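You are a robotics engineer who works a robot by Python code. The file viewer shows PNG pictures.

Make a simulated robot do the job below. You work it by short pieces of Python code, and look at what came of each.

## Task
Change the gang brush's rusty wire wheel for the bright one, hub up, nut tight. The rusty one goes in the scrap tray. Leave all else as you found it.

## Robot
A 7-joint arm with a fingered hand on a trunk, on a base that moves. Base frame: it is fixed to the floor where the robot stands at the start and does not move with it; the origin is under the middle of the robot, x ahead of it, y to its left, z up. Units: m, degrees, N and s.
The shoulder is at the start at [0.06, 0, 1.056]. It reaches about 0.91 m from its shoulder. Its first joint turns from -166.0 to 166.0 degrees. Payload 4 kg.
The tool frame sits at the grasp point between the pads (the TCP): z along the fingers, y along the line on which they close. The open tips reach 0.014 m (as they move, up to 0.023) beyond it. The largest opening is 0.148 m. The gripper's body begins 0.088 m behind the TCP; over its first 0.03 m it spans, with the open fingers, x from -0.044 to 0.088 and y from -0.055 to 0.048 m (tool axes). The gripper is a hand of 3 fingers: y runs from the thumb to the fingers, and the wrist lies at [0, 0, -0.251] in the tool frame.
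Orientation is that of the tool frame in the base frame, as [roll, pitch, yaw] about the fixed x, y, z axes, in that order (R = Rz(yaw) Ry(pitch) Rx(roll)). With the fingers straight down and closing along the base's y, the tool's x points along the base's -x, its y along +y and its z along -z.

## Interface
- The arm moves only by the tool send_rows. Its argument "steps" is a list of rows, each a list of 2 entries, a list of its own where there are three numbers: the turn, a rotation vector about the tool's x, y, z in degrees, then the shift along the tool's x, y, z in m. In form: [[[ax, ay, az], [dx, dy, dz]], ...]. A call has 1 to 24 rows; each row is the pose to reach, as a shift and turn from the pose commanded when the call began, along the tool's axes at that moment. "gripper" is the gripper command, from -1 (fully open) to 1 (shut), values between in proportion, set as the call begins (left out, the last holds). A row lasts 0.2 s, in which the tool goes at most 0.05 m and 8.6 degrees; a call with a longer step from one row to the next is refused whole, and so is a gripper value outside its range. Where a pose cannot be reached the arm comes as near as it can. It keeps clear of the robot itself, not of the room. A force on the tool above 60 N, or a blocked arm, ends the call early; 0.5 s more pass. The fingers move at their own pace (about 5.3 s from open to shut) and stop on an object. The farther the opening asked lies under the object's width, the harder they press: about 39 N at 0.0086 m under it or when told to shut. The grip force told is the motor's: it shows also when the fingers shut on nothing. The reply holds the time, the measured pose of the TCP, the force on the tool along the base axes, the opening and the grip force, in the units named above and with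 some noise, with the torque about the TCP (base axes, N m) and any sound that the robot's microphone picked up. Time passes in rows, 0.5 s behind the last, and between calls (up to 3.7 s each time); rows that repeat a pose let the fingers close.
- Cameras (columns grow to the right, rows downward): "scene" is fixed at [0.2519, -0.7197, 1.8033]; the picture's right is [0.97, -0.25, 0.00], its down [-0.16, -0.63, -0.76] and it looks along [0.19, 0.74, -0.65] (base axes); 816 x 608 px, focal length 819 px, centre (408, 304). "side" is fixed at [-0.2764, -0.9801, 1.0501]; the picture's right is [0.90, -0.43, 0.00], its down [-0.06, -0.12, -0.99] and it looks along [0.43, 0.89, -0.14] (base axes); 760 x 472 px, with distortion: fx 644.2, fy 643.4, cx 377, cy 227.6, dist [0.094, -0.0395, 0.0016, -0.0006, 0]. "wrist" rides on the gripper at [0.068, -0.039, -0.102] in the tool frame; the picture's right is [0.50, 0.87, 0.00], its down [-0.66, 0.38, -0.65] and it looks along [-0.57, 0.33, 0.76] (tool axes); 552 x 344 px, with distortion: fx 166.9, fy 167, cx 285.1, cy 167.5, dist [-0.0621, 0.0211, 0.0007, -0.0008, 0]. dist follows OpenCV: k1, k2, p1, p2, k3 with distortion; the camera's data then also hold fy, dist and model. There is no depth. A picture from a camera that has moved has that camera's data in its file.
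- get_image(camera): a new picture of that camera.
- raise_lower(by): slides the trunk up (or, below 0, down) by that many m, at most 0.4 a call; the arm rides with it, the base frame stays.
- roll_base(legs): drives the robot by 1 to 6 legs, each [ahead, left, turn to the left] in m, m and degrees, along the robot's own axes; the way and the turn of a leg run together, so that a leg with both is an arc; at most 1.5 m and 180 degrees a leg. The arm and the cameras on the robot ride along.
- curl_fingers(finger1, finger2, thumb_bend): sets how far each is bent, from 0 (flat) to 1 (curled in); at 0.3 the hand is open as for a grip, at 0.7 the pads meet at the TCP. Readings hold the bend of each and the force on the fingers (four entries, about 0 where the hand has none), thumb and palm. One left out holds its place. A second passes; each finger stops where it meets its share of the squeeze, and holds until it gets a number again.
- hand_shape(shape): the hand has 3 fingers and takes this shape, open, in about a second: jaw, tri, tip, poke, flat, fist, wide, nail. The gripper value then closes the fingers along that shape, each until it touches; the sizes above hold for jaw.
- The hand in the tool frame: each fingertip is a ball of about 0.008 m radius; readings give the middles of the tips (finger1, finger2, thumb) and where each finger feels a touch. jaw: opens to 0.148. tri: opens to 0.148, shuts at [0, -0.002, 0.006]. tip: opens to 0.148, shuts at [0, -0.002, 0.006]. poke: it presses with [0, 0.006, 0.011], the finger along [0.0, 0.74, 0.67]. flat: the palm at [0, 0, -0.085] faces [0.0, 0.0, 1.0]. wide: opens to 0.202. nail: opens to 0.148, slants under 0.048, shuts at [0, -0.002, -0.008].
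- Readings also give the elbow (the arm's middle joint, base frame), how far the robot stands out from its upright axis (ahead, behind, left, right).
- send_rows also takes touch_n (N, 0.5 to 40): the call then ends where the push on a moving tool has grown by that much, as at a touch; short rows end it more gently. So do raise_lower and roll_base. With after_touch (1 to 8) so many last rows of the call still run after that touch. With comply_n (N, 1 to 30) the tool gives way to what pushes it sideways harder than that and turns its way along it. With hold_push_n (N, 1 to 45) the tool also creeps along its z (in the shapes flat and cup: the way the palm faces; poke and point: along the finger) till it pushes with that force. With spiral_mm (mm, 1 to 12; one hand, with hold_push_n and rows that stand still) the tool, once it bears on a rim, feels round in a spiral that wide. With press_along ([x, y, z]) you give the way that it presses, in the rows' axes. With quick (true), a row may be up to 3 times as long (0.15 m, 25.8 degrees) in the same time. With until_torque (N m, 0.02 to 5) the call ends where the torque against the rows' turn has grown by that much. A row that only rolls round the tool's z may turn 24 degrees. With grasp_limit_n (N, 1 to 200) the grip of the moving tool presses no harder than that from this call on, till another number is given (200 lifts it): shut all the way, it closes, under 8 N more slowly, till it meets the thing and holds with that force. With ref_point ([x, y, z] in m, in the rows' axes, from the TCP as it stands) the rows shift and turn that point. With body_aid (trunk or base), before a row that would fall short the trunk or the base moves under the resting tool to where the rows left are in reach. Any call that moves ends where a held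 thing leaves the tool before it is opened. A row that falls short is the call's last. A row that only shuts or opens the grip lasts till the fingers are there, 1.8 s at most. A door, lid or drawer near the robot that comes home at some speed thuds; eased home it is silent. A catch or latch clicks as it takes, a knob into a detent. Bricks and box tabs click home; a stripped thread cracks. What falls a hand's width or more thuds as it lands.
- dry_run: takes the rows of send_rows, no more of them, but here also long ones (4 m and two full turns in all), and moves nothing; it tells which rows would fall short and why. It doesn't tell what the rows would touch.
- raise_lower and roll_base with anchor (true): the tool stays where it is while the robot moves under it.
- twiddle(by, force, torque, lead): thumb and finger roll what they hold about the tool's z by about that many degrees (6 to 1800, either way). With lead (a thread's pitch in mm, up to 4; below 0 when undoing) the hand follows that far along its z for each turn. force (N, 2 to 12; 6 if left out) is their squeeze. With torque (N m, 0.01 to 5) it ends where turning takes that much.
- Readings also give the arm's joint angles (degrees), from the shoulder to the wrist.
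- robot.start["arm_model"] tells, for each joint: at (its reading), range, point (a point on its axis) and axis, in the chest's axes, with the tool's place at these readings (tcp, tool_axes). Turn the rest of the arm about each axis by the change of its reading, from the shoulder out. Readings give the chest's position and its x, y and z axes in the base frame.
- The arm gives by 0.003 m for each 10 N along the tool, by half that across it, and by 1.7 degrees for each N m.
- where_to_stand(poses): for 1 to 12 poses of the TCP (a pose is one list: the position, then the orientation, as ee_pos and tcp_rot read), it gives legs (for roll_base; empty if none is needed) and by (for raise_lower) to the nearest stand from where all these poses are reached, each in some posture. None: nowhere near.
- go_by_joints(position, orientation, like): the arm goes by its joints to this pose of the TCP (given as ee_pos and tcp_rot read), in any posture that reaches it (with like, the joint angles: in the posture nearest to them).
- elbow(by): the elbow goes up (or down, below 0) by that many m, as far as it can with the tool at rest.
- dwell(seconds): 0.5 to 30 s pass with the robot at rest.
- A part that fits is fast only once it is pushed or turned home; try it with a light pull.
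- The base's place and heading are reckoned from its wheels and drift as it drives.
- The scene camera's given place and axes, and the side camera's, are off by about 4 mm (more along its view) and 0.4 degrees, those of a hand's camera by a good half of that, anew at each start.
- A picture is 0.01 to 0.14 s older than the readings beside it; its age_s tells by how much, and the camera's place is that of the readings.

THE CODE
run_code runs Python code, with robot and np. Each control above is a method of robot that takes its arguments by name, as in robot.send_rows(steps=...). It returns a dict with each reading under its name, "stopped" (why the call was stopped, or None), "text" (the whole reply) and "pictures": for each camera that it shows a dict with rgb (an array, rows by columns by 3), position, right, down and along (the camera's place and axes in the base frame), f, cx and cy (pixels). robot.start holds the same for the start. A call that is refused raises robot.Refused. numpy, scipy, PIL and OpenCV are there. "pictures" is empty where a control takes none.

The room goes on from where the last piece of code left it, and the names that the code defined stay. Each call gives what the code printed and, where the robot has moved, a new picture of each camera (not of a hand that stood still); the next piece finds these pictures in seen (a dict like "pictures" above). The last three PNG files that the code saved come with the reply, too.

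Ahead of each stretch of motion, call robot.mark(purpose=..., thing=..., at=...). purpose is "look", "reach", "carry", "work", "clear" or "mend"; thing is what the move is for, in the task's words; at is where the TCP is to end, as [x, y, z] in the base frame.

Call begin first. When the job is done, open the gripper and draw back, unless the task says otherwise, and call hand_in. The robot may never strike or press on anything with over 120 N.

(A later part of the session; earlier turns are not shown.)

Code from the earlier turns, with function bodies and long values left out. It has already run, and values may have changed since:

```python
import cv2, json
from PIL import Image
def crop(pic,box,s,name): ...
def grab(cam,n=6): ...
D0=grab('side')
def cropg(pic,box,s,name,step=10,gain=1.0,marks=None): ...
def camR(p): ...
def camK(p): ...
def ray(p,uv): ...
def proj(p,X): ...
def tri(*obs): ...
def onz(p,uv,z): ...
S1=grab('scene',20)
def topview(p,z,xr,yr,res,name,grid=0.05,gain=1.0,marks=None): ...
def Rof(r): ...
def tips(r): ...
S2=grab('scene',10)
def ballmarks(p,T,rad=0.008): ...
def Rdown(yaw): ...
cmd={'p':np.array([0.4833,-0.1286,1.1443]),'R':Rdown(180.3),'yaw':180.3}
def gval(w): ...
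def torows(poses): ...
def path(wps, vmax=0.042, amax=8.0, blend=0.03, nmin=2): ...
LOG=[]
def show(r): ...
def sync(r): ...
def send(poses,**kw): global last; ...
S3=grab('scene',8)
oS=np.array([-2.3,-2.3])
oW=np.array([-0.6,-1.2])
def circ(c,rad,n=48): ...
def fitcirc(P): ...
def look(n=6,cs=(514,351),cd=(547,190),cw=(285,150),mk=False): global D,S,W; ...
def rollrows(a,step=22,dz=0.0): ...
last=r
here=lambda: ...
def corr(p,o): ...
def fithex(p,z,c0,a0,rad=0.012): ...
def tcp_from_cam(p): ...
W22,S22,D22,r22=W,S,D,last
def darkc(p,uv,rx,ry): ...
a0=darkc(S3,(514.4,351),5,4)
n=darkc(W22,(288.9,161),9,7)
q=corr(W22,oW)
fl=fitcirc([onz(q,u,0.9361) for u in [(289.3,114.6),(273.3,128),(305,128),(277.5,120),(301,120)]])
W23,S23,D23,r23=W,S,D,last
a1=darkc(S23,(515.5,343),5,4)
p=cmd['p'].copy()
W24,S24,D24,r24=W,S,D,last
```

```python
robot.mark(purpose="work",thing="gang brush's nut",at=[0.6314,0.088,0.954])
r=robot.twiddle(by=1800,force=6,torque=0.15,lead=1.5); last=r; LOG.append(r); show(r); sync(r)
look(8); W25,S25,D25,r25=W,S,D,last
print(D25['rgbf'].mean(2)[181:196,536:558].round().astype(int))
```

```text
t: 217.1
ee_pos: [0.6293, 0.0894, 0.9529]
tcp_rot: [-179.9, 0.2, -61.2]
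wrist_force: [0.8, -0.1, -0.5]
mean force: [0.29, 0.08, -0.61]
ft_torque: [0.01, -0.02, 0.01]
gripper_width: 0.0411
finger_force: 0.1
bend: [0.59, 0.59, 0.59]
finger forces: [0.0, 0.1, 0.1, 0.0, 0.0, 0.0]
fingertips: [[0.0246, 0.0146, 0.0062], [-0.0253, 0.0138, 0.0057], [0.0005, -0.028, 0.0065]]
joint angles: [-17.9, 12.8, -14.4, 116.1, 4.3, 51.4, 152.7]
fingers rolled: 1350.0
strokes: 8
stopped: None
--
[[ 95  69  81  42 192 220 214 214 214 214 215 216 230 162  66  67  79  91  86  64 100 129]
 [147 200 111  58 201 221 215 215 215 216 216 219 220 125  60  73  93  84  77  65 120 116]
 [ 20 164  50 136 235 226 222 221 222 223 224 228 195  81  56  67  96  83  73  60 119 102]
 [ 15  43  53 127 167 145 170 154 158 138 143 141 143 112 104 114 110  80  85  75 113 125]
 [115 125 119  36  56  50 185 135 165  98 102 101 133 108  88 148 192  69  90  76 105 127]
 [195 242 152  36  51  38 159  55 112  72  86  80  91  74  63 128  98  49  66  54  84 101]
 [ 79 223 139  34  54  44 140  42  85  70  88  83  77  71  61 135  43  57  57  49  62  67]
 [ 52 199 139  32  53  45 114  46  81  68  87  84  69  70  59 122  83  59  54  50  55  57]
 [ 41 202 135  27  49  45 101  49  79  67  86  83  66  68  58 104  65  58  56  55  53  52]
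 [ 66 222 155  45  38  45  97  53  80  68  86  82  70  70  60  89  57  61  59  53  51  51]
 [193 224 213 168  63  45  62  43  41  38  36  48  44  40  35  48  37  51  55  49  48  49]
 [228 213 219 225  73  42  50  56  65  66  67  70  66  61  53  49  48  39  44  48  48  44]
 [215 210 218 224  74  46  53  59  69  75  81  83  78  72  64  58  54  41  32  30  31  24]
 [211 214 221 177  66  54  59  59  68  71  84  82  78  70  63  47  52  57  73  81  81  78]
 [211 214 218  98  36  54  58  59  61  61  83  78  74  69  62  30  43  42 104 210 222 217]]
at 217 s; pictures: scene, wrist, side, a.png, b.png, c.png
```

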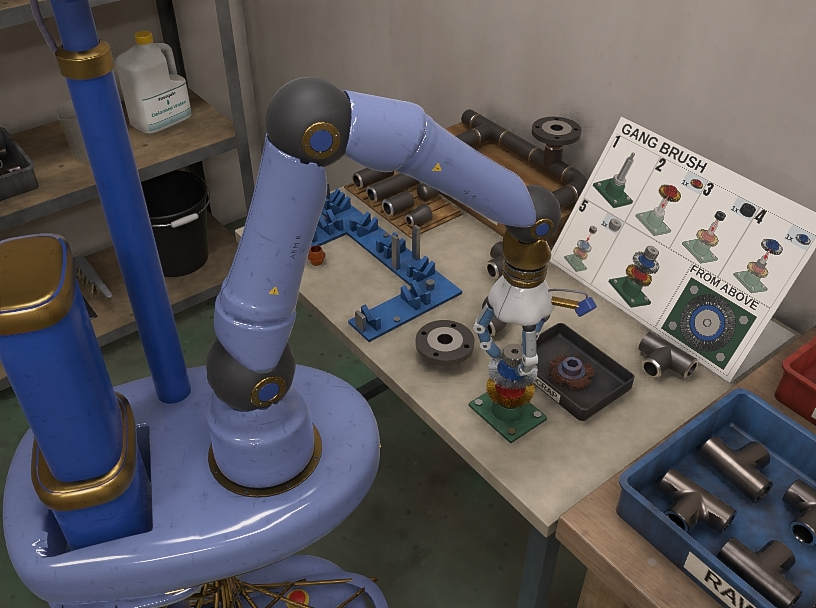

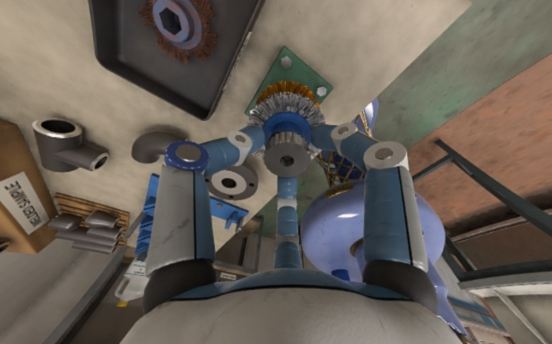

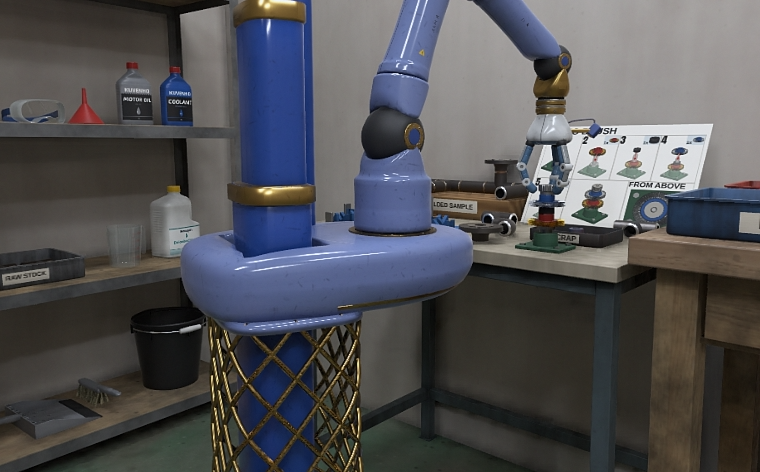

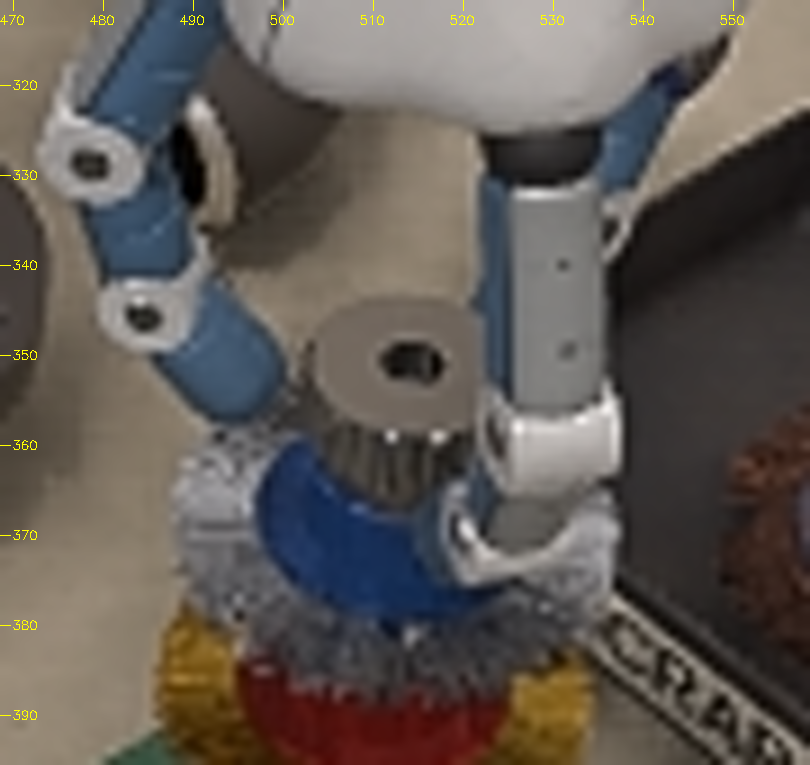

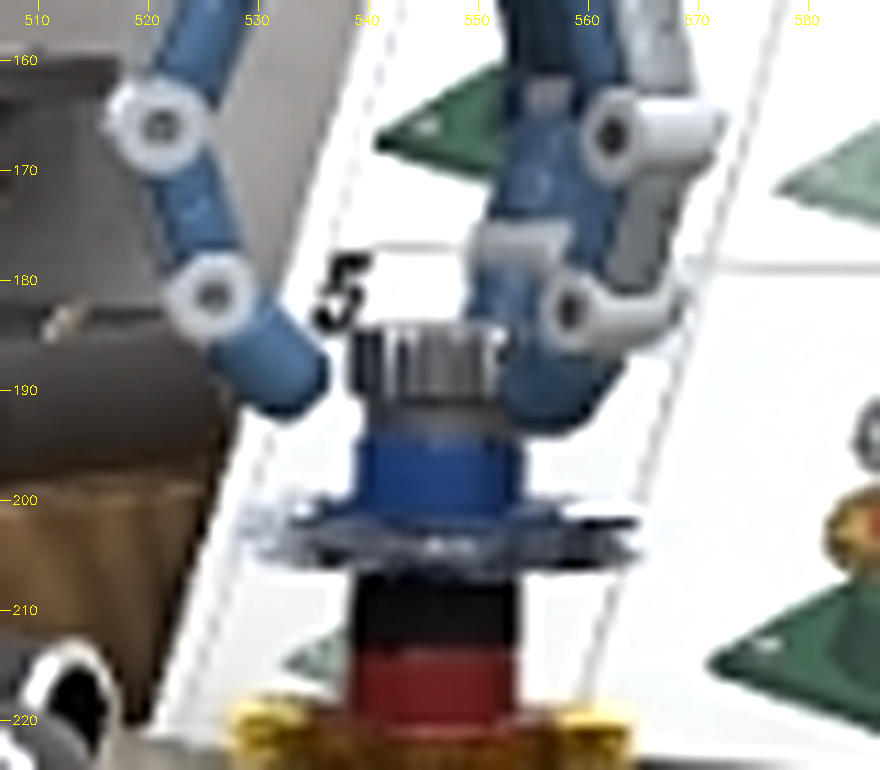

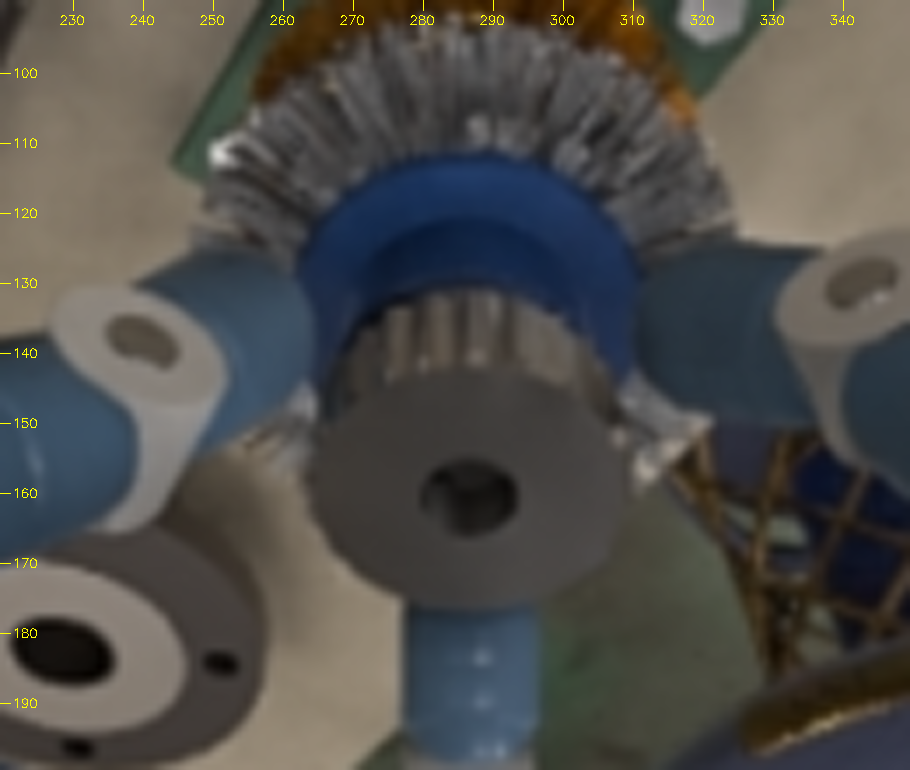

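```python
rows=rollrows(-200,dz=-0.0018)
sh=Rof(last).inv().apply([0.0008,-0.0003,0])
for i,q in enumerate(rows):
    k=(i+1)/len(rows); q[1][0]=float(sh[0]*k); q[1][1]=float(sh[1]*k)
d=robot.dry_run(steps=rows); print(d['text'])
try:
    r=robot.send_rows(steps=rows,gripper=gval(0.045))
except robot.Refused as e:
    print(e); r=robot.send_rows(steps=rollrows(-200,dz=-0.0018),gripper=gval(0.045))
last=r; show(r); sync(r)
r=robot.send_rows(steps=[[[0,0,0],[0,0,0]]]*2,gripper=1,grasp_limit_n=200); last=r; show(r); sync(r)
look(8); W26,S26,D26,r26=W,S,D,last
```

```text
every row is in reach
fingertips at the last pose, as now bent (base frame): [[0.621, 0.115, 0.95], [0.659, 0.082, 0.95], [0.612, 0.067, 0.949]]
t: 219.6
ee_pos: [0.6316, 0.0893, 0.9545]
tcp_rot: [179.4, -0.2, 138.5]
wrist_force: [0.1, 0.0, 0.0]
ft_torque: [0.01, 0.03, 0.0]
gripper_width: 0.0442
finger_force: 0.1
bend: [0.58, 0.58, 0.58]
finger forces: [0.0, 0.0, 0.1, 0.1, 0.0, 0.0]
fingertips: [[0.0258, 0.0146, 0.0062], [-0.0264, 0.0147, 0.0055], [0.0005, -0.031, 0.0065]]
joint angles: [5.4, 12.6, 11.4, 115.9, -2.5, 51.4, -41.0]
joints allow a turn about the tool's z of: [220.0, -140.0]
stopped: None
--
t: 221.6
ee_pos: [0.6316, 0.0884, 0.9535]
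tcp_rot: [179.5, -0.2, 138.4]
wrist_force: [0.3, -1.0, -2.5]
mean force: [0.34, -0.17, -0.15]
ft_torque: [-0.02, -0.01, 0.01]
gripper_width: 0.032
finger_force: 37.7
bend: [0.62, 0.63, 0.61]
finger forces: [24.7, 22.3, 0.1, 0.0, 26.2, 0.0]
fingertips: [[0.0185, 0.0119, 0.0051], [-0.0174, 0.0107, 0.0058], [0.0003, -0.0232, 0.0058]]
touch: [[0.0158, 0.0091, 0.0055], [-0.0145, 0.008, 0.0047], [0.0013, -0.0189, 0.004]]
joint angles: [5.3, 12.7, 11.3, 115.9, -2.5, 51.4, -40.8]
joints allow a turn about the tool's z of: [220.0, -140.0]
stopped: None
--
at 222 s; pictures: scene, wrist, side, a.png, b.png, c.png
```

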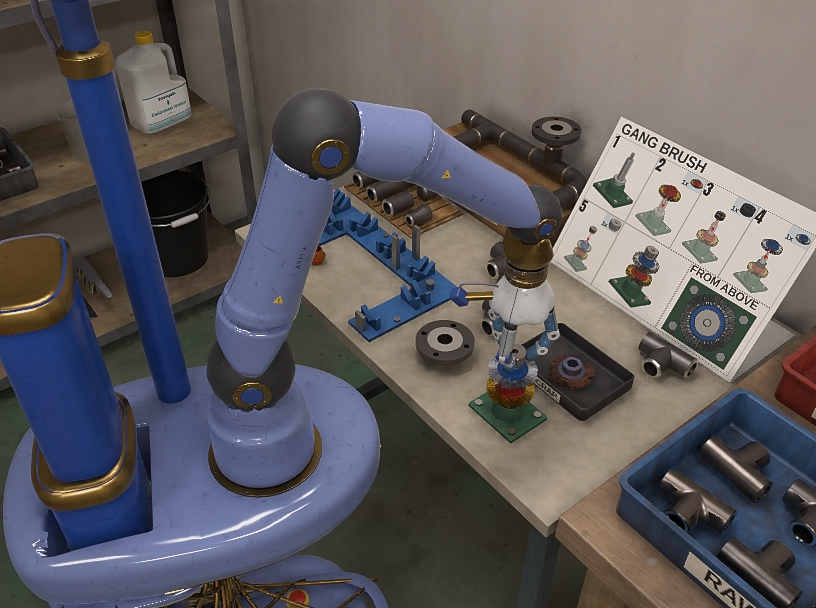

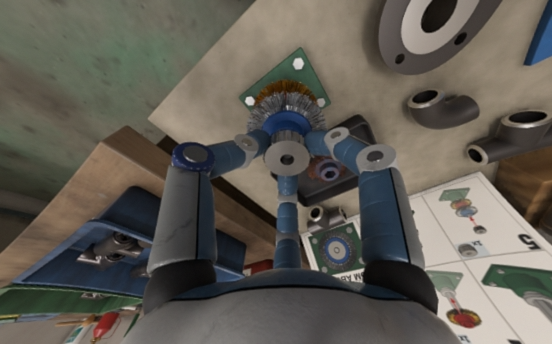

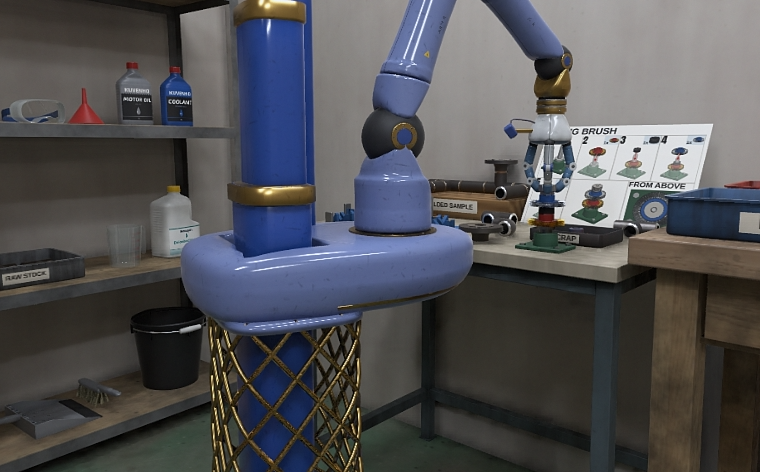

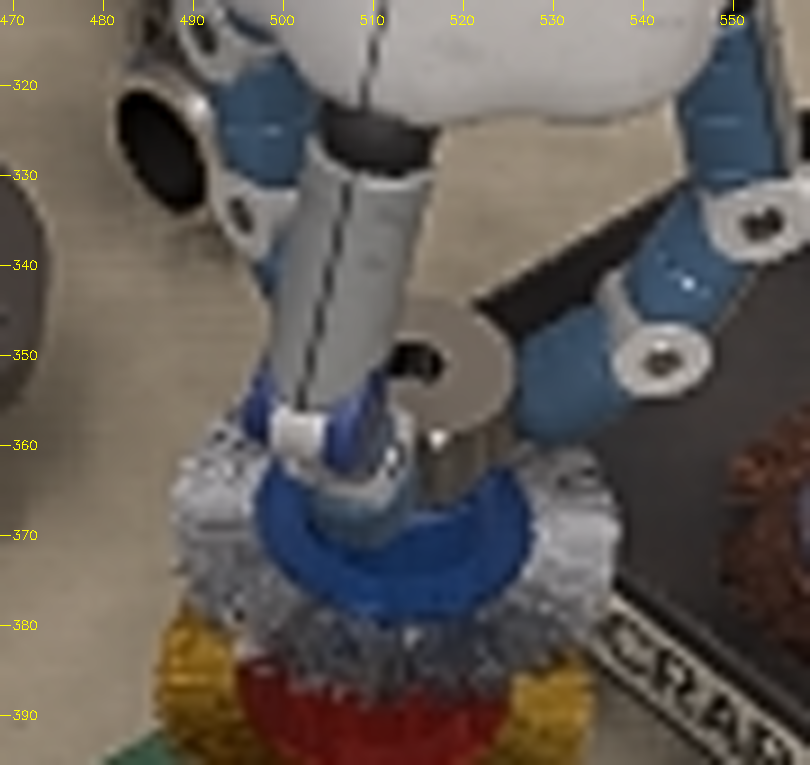

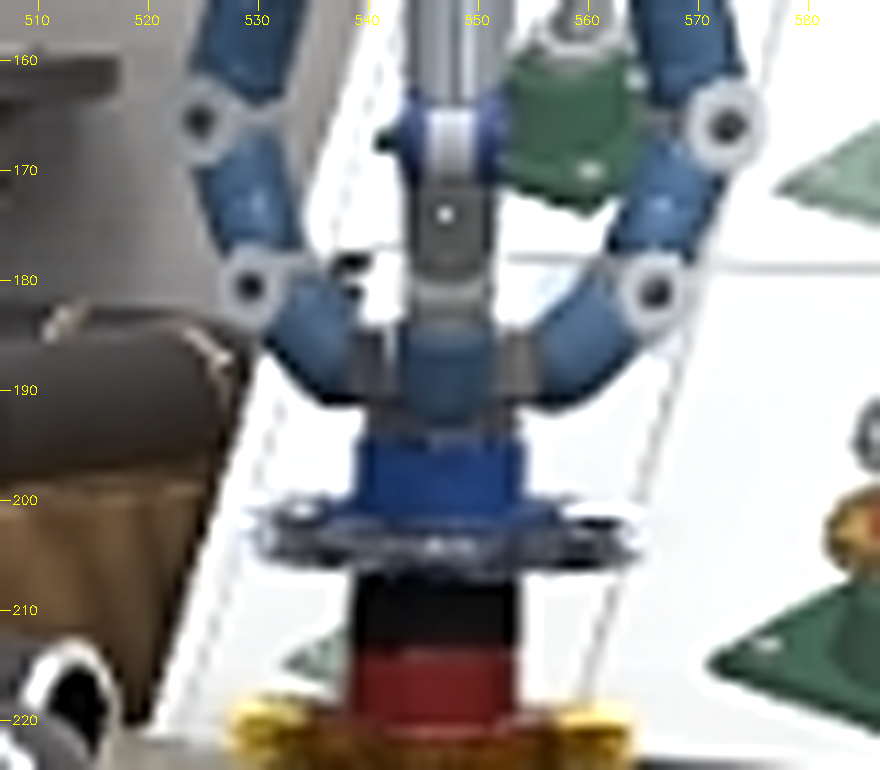

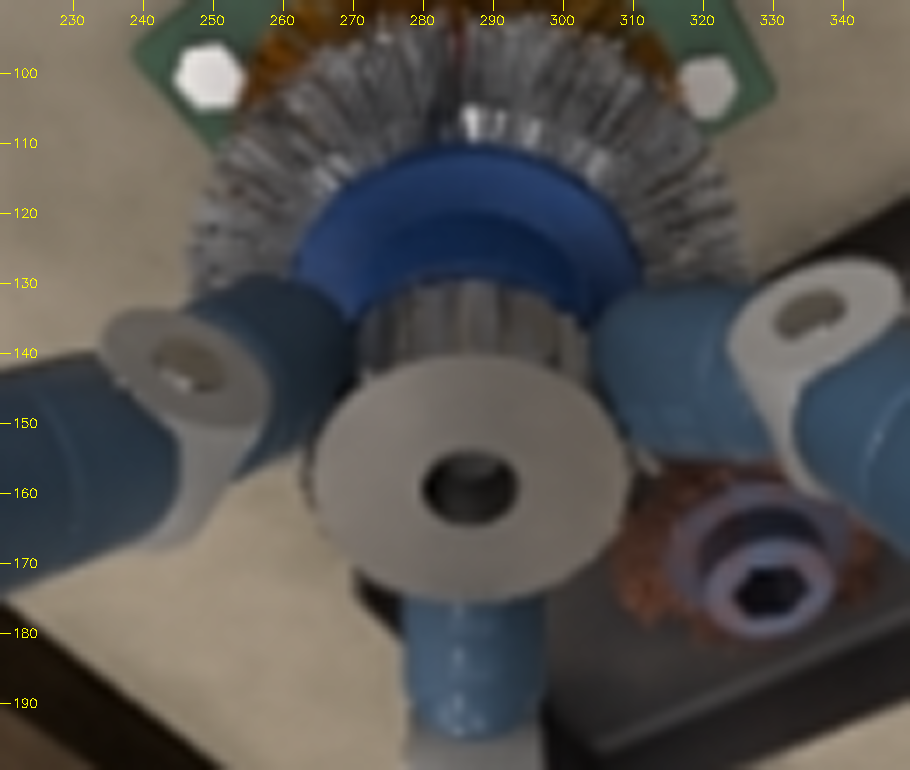

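```python
rows=[[[0,0,6.0*i],[0,0,0.0015*6*i/360]] for i in range(1,25)]
r=robot.send_rows(steps=rows,until_torque=0.5,ref_point=[0.0004,-0.0013,0.005]); last=r; show(r); sync(r)
look(8); W27,S27,D27,r27=W,S,D,last
print(D27['rgbf'].mean(2)[181:196,536:558].round().astype(int))
```

```text
t: 226.8
ee_pos: [0.6285, 0.0869, 0.9532]
tcp_rot: [-179.8, -0.1, 15.1]
wrist_force: [1.2, -0.4, 0.4]
ft_torque: [0.01, 0.02, 0.58]
gripper_width: 0.0317
finger_force: 39.1
bend: [0.63, 0.65, 0.61]
finger forces: [37.6, 39.9, 0.0, 0.0, 40.7, 0.0]
fingertips: [[0.0232, 0.0055, 0.0047], [-0.0152, 0.0123, 0.0038], [0.0003, -0.0232, 0.0058]]
touch: [[0.0192, 0.005, 0.0048], [-0.0119, 0.0094, 0.0044], [0.0011, -0.0175, 0.0044]]
joint angles: [-9.2, 12.2, -4.9, 116.5, 1.6, 51.3, 78.5]
joints allow a turn about the tool's z of: [100.0, -260.0]
stopped in row 22: the torque grew by the amount asked; the commanded pose is now the measured one
stopped: stopped in row 22: the torque grew by the amount asked; the commanded pose is now the measured one
--
[[ 84  69  60  76 200 224 217 109  63  76  80  81  80  89 140 192 220 214 216 215 207 183]
 [ 78  74  67  84 210 227 206 156 126  96  88  97 128 154 172 175 221 216 221 218 170  91]
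 [ 78  74  67  54 172 236 208 160 171 175 176 176 172 166 155 156 228 224 226 150  77  84]
 [ 78  77  68  60 115 165 158 136 142 144 143 144 142 139 138 140 187 191 140  88  82  92]
 [ 75  77  64  59  51  58  81 121 119 114 112 112 117 118 123  85  91 129  98 104  92  90]
 [ 72  74  62  60  50  53  64 108 102  94  91  91  96  98 109  81  72 120  90 108  91  87]
 [ 67  65  56  60  50  54  56  62  68  71  69  70  75  76  78  60  83 115  95 111  88  81]
 [ 54  50  49  57  50  55  52  41  42  50  56  55  55  54  55  55  87 111  96 112  78  73]
 [ 42  38  43  53  55  54  53  38  28  36  39  40  46  47  49  53  85 108  97 119  79  58]
 [ 27  22  28  42  48  53  54  44  29  34  35  36  39  41  48  51  94 115 105 137  71  41]
 [  8  13  72 118  42  17  37  29  26  33  35  36  37  39  47  49  79  80  66  61  20  20]
 [190 197 217 207  67  41  42  38  32  30  32  33  35  37  48  50  68  58  88  88  23 152]
 [220 222 219 205  69  45  50  50  52  47  45  39  44  54  62  58  67  62 163 245 232 230]
 [213 214 217 159  59  48  50  51  56  61  74  76  76  73  70  51  67  77 168 223 216 213]
 [212 215 219  98  32  46  48  48  51  52  72  68  65  68  72  41  63  55 106 203 215 211]]
at 227 s; pictures: scene, wrist, side, a.png, b.png, c.png
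```

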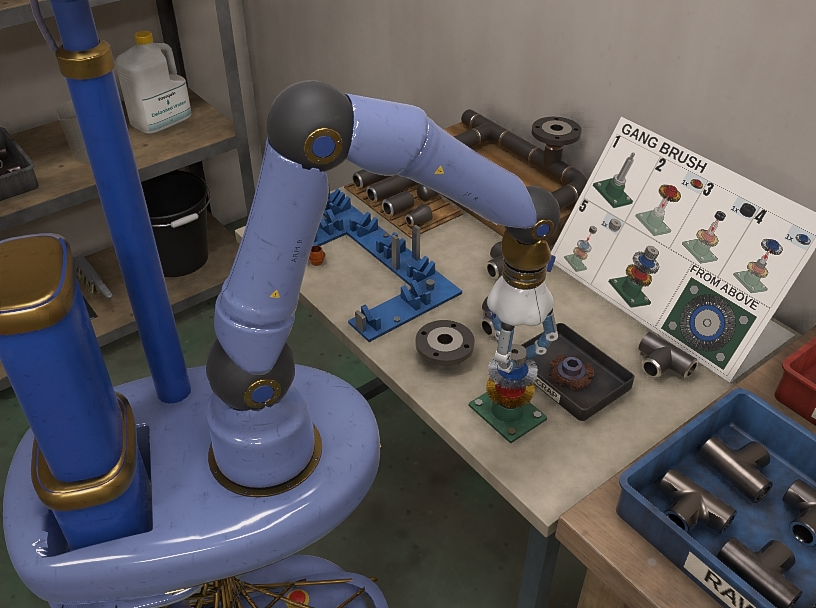

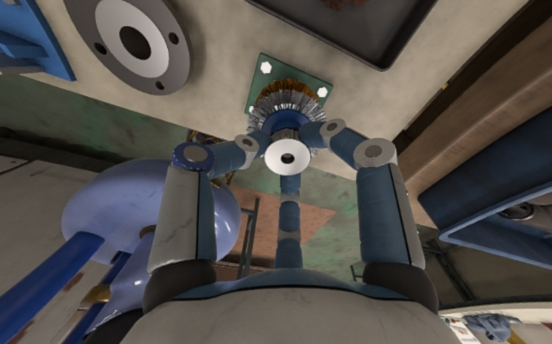

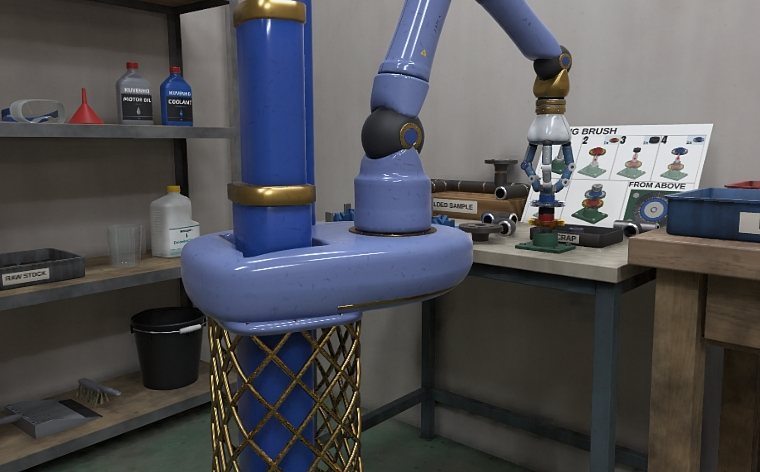

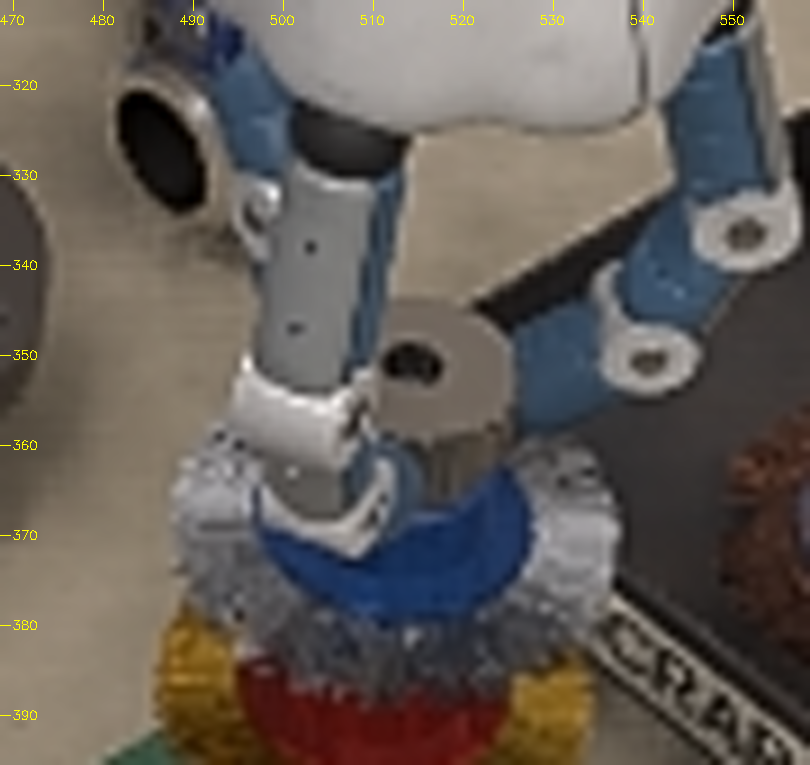

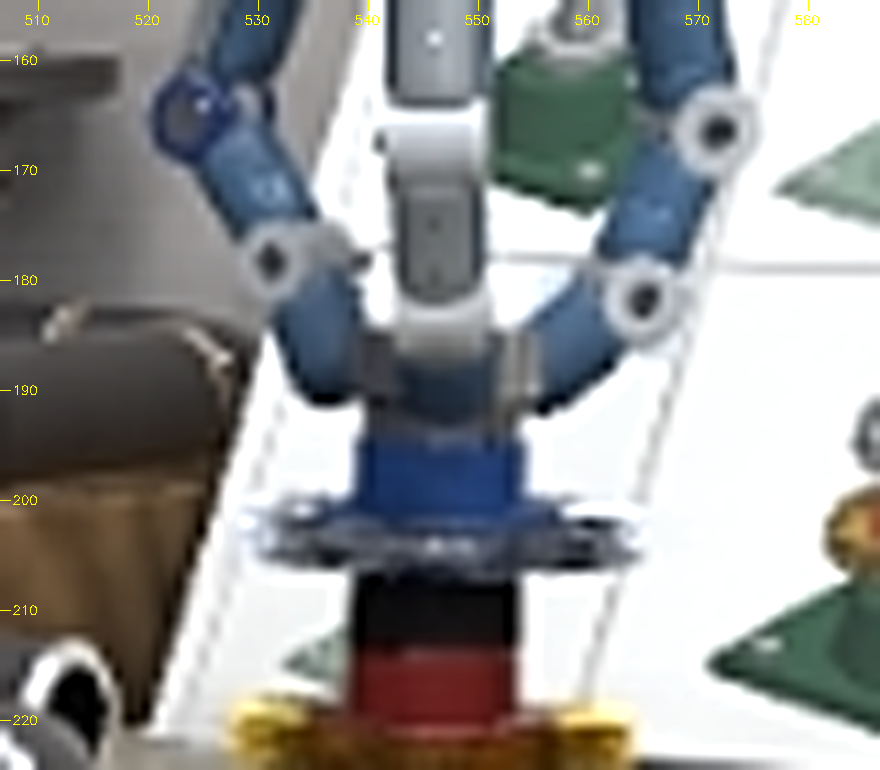

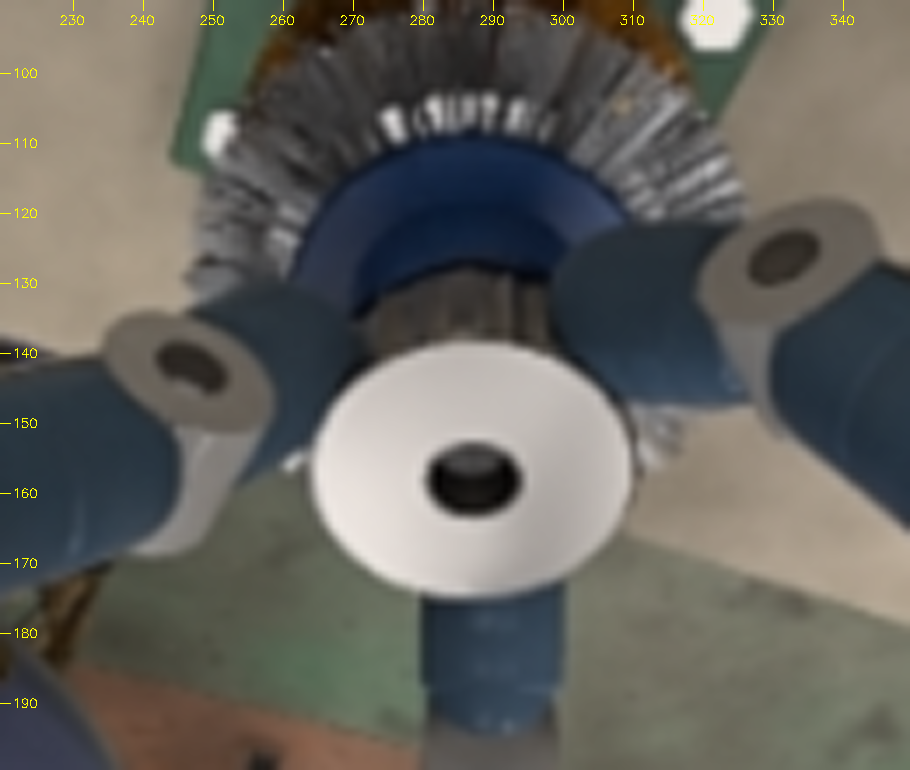

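```python
rows=[[[0,0,2.5*i],[0,0,0]] for i in range(1,9)]
r=robot.send_rows(steps=rows,until_torque=0.27,ref_point=[0.002,-0.0012,0.005]); last=r; show(r); sync(r)
look(8); W28,S28,D28,r28=W,S,D,last
print(D28['rgbf'].mean(2)[184:192,536:558].round().astype(int))
```

```text
t: 227.9
ee_pos: [0.6284, 0.0872, 0.9531]
tcp_rot: [-179.8, -0.2, 13.3]
wrist_force: [1.1, 1.1, 0.3]
ft_torque: [0.02, 0.0, 0.73]
gripper_width: 0.0321
finger_force: 38.9
bend: [0.63, 0.64, 0.61]
finger forces: [40.3, 40.9, 0.2, 0.1, 41.0, 0.0]
fingertips: [[0.0233, 0.0062, 0.0052], [-0.0162, 0.011, 0.0038], [0.0001, -0.0227, 0.0058]]
touch: [[0.0192, 0.0047, 0.0051], [-0.0128, 0.0085, 0.0042], [0.0003, -0.018, 0.0045]]
joint angles: [-9.5, 12.2, -5.2, 116.5, 1.7, 51.2, 80.6]
joints allow a turn about the tool's z of: [100.0, -310.0]
stopped in row 3: the torque grew by the amount asked; the commanded pose is now the measured one
stopped: stopped in row 3: the torque grew by the amount asked; the commanded pose is now the measured one
--
[[ 75  76  69  53  54 132 134 141 139 141 143 139 137 135 164 204 186 190 180 101  72  88]
 [ 73  77  65  52  49 120 114 115 112 114 115 117 119 123 109 199  89 114  94 102  87  90]
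 [ 70  74  60  59  54 105 100  96  94  94  94  96 102 117  94 200  66 108  88 111  91  86]
 [ 64  65  54  58  50  75  74  74  71  70  68  69  71  68  75 175  71 106  94 113  87  81]
 [ 53  50  46  55  49  48  34  43  51  56  57  56  52  48  59 131  78 103  96 116  79  72]
 [ 39  38  39  49  53  50  37  39  38  34  39  47  48  44  60  95  79  97  99 115  69  58]
 [ 24  22  27  40  45  45  38  38  38  39  40  40  41  45  63  64  78  99  98 108  51  44]
 [ 12   8  56 126  52  40  40  38  36  38  39  38  39  44  53  45  59  65  54  52  29  24]]
at 228 s; pictures: scene, wrist, side, a.png, b.png, c.png
```

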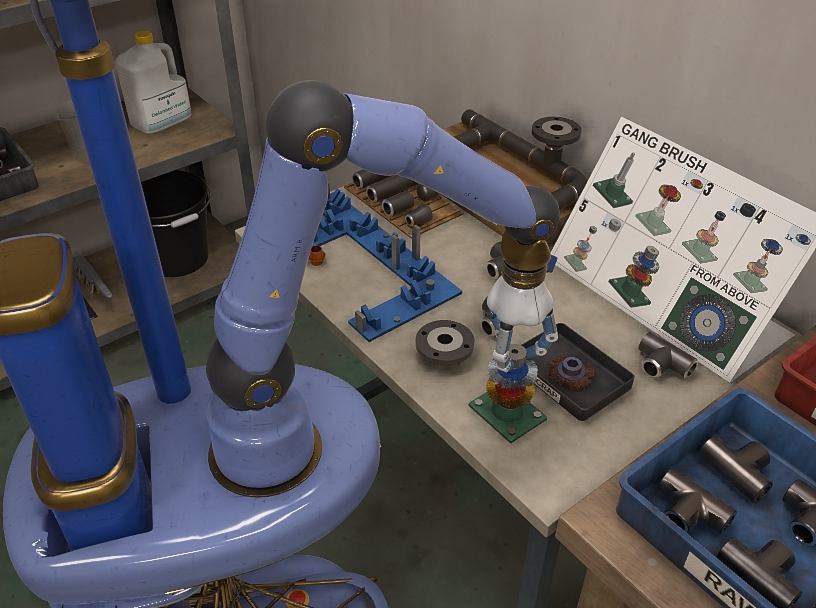

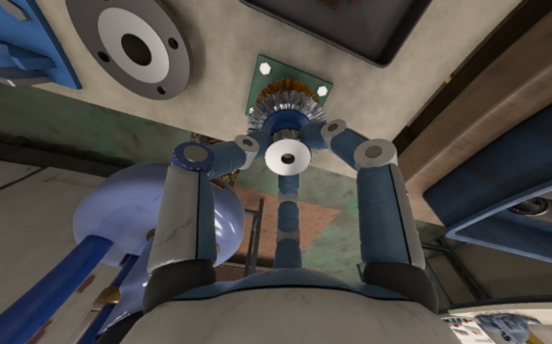

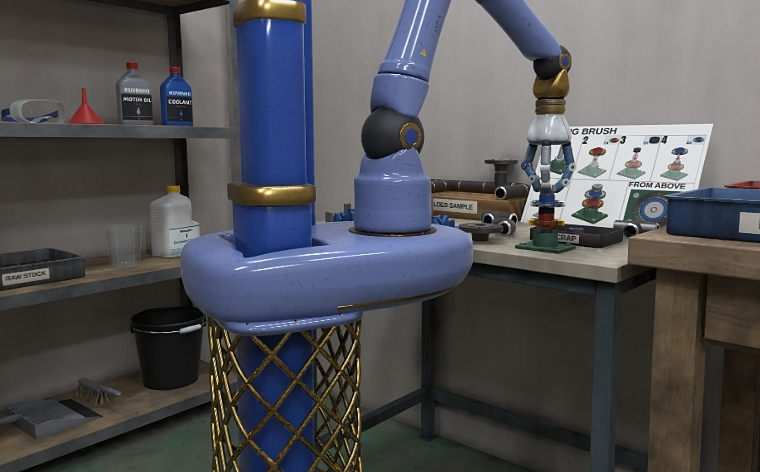

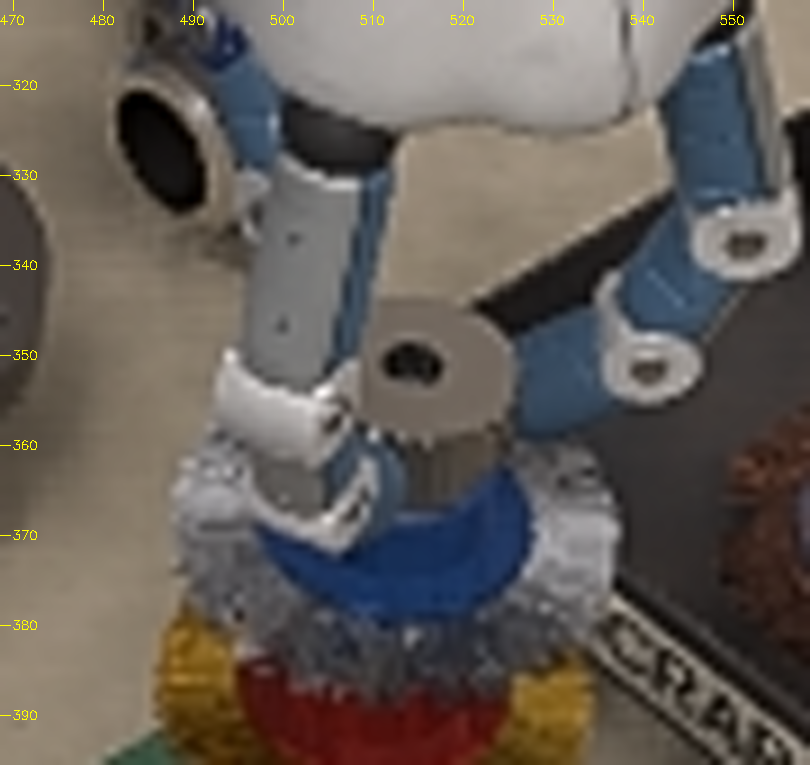

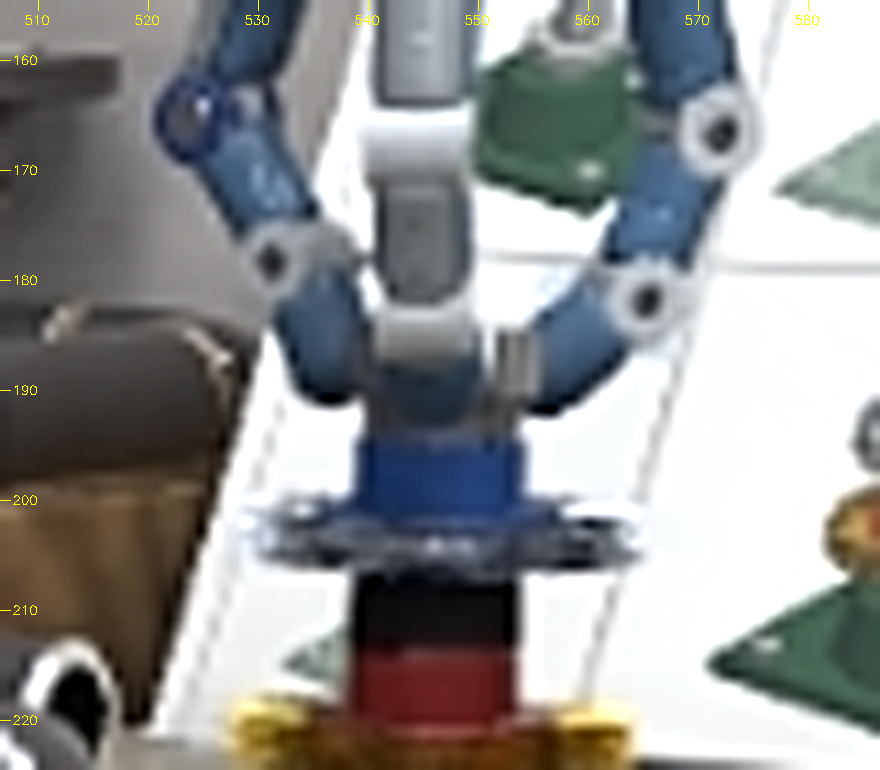

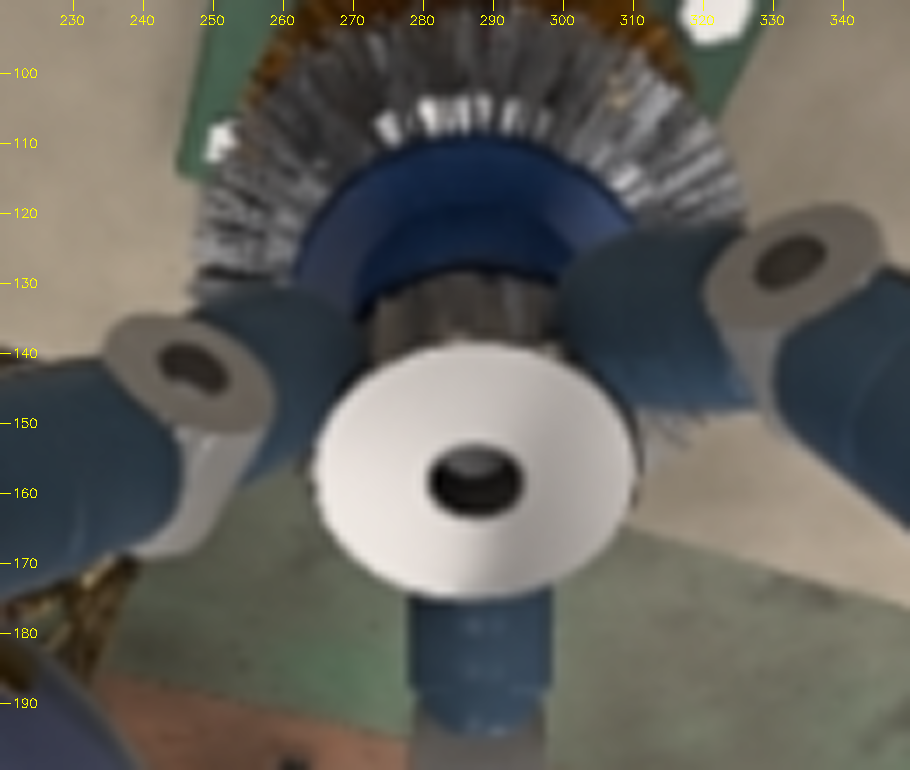

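```python
robot.mark(purpose="clear",thing="gang brush's nut",at=[0.56,0.04,1.13])
r=robot.send_rows(steps=[[[0,0,0],[0,0,0]]],gripper=gval(0.052)); last=r; show(r); sync(r)
assert r['gripper_width']>0.045
p=cmd['p'].copy(); y=cmd['yaw']
ps=path([[p[0],p[1],1.06,y],[0.56,0.04,1.13,y]],blend=0.04,vmax=0.03)
d=robot.dry_run(steps=torows(ps)); assert d['text'].startswith('every row')
r=send(ps,gripper=-1)
SF=grab('scene',8); DF=grab('side',8)
a=np.hstack([D0['rgb'][175:260,505:585],DF['rgb'][175:260,505:585]]); Image.fromarray(cv2.resize(a,None,fx=8,fy=8,interpolation=cv2.INTER_CUBIC)).save('a.png')
cropg(SF,(450,305,650,465),5,'b.png',step=0)
df=np.minimum(np.abs(SF['rgbf']-S1['rgbf']).max(2),np.abs(SF['rgbf']-S2['rgbf']).max(2)); Image.fromarray(np.clip(df*4,0,255).astype(np.uint8)).save('c.png')
print([l for q in LOG for l in q['text'].split('\n') if 'sound' in l.lower() or 'heard' in l.lower()])
```

```text
t: 229.7
ee_pos: [0.628, 0.087, 0.9528]
tcp_rot: [-179.8, -0.1, 11.8]
wrist_force: [0.8, 0.2, 0.4]
mean force: [0.14, 0.19, 0.69]
ft_torque: [-0.01, 0.01, -0.01]
gripper_width: 0.0519
finger_force: 0.2
bend: [0.56, 0.56, 0.56]
finger forces: [0.0, 0.0, 0.0, 0.1, 0.1, 0.0]
fingertips: [[0.0292, 0.0168, 0.006], [-0.0294, 0.017, 0.0065], [0.0007, -0.0342, 0.0064]]
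joint angles: [-9.6, 12.2, -5.3, 116.6, 1.7, 51.2, 81.9]
joints allow a turn about the tool's z of: [100.0, -310.0]
stopped: None
--
t: 232.2
ee_pos: [0.562, 0.0404, 1.1313]
tcp_rot: [-179.8, -0.2, 11.8]
wrist_force: [0.2, 0.3, 0.1]
ft_torque: [0.03, -0.01, 0.02]
gripper_width: 0.1463
finger_force: 0.1
bend: [0.3, 0.3, 0.31]
finger forces: [0.1, 0.1, 0.0, 0.0, 0.0, 0.0]
fingertips: [[0.0709, 0.0411, 0.0053], [-0.071, 0.0407, 0.0061], [0.0003, -0.0823, 0.0048]]
joint angles: [-6.7, -8.2, -8.3, 106.8, -0.9, 81.2, 77.2]
joints allow a turn about the tool's z of: [90.0, -250.0]
stopped: None
--
[]
at 232 s; pictures: scene, wrist, side, a.png, b.png, c.png
```

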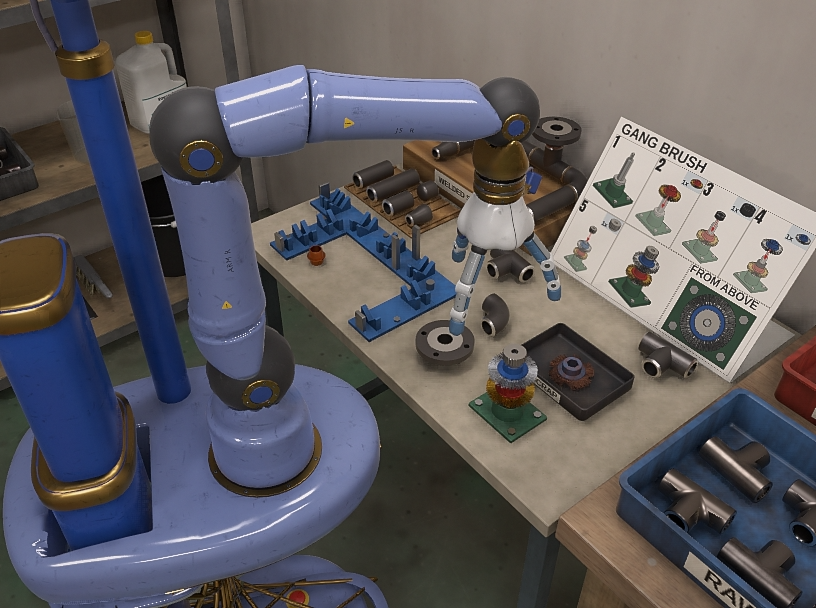

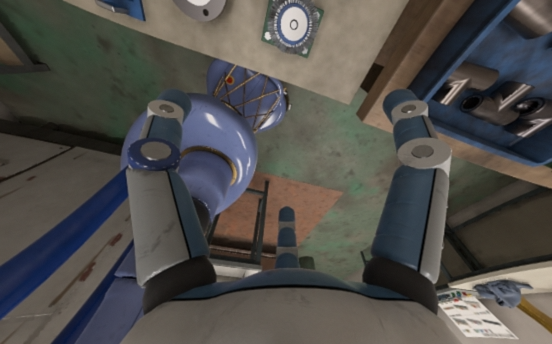

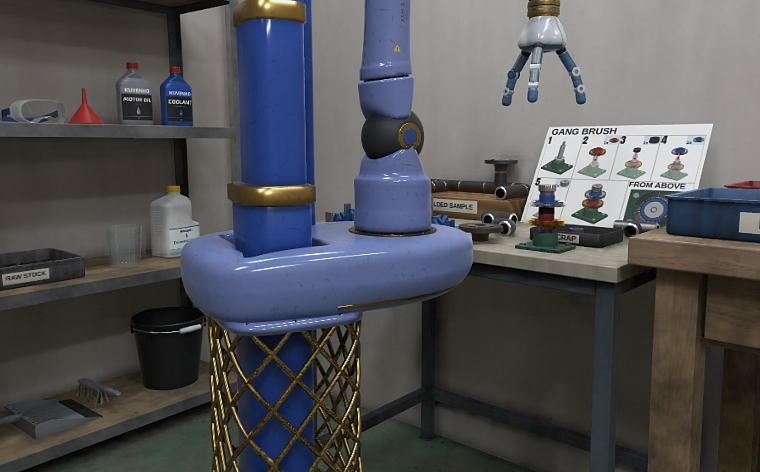

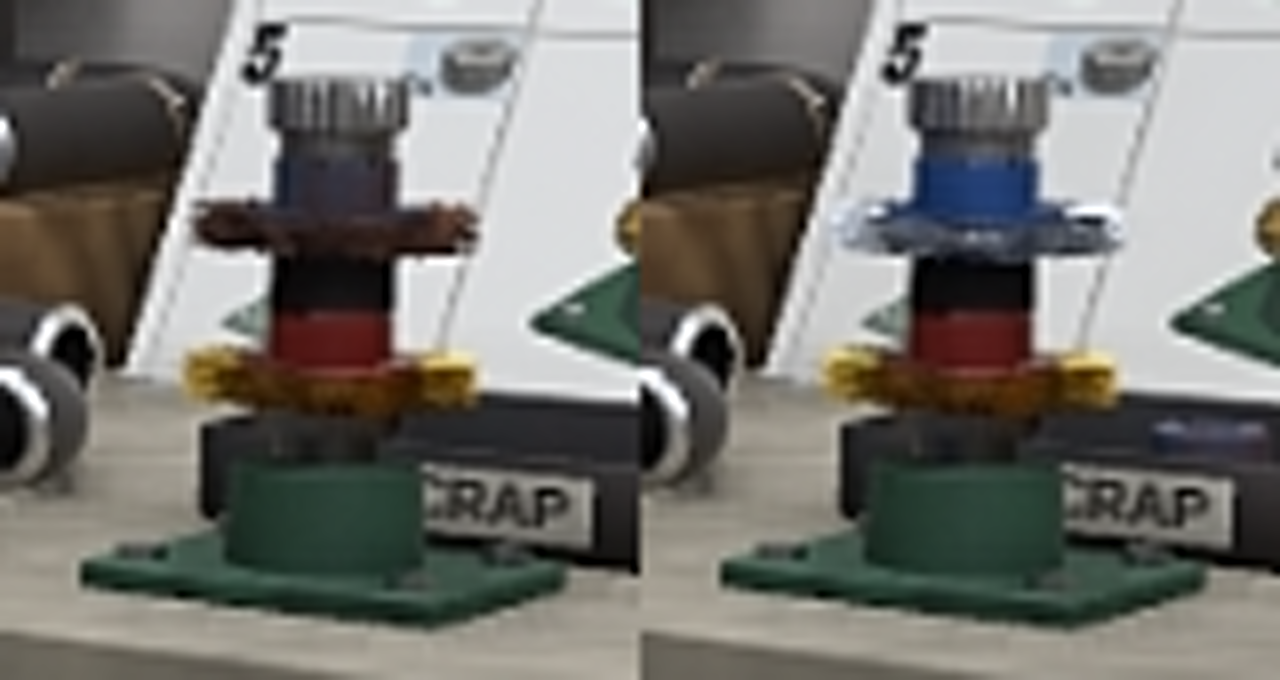

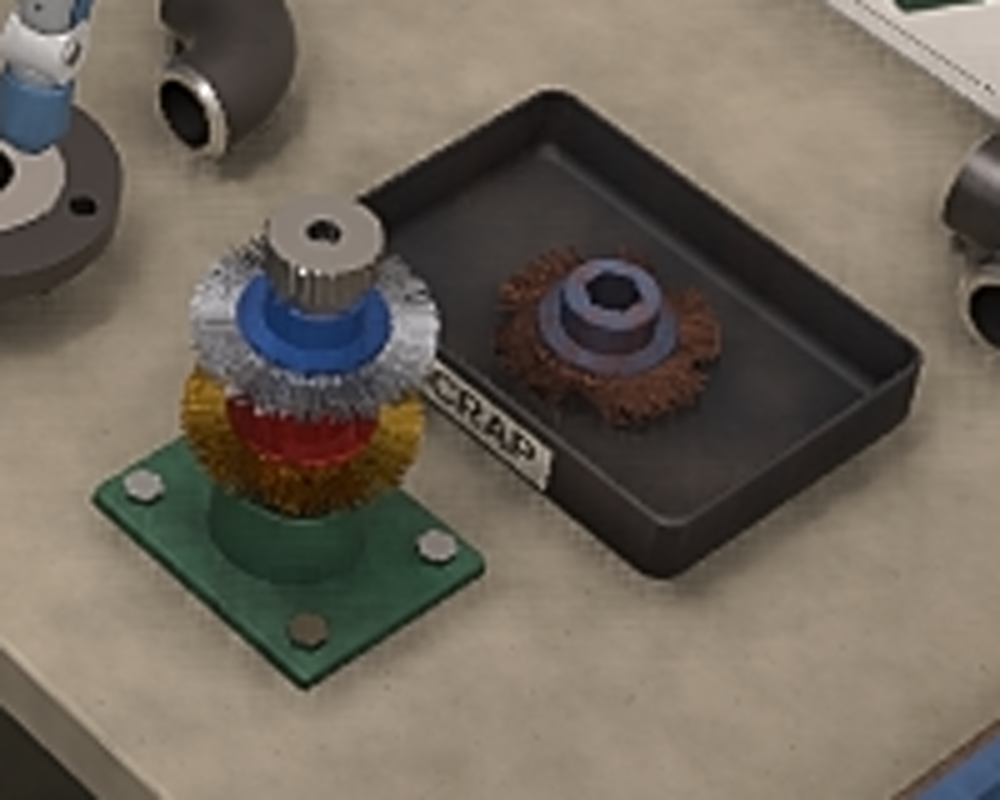

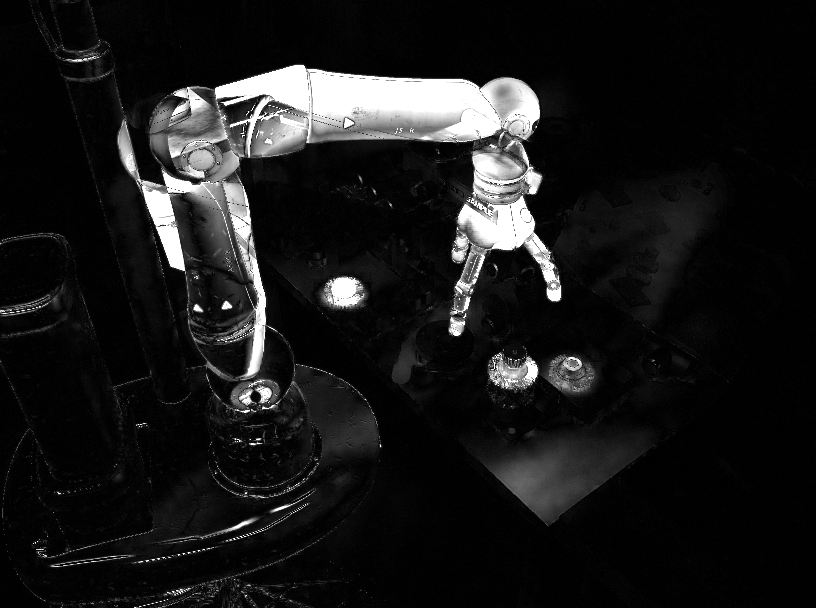

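Request:
hand_in()

```text
Handed in.
```

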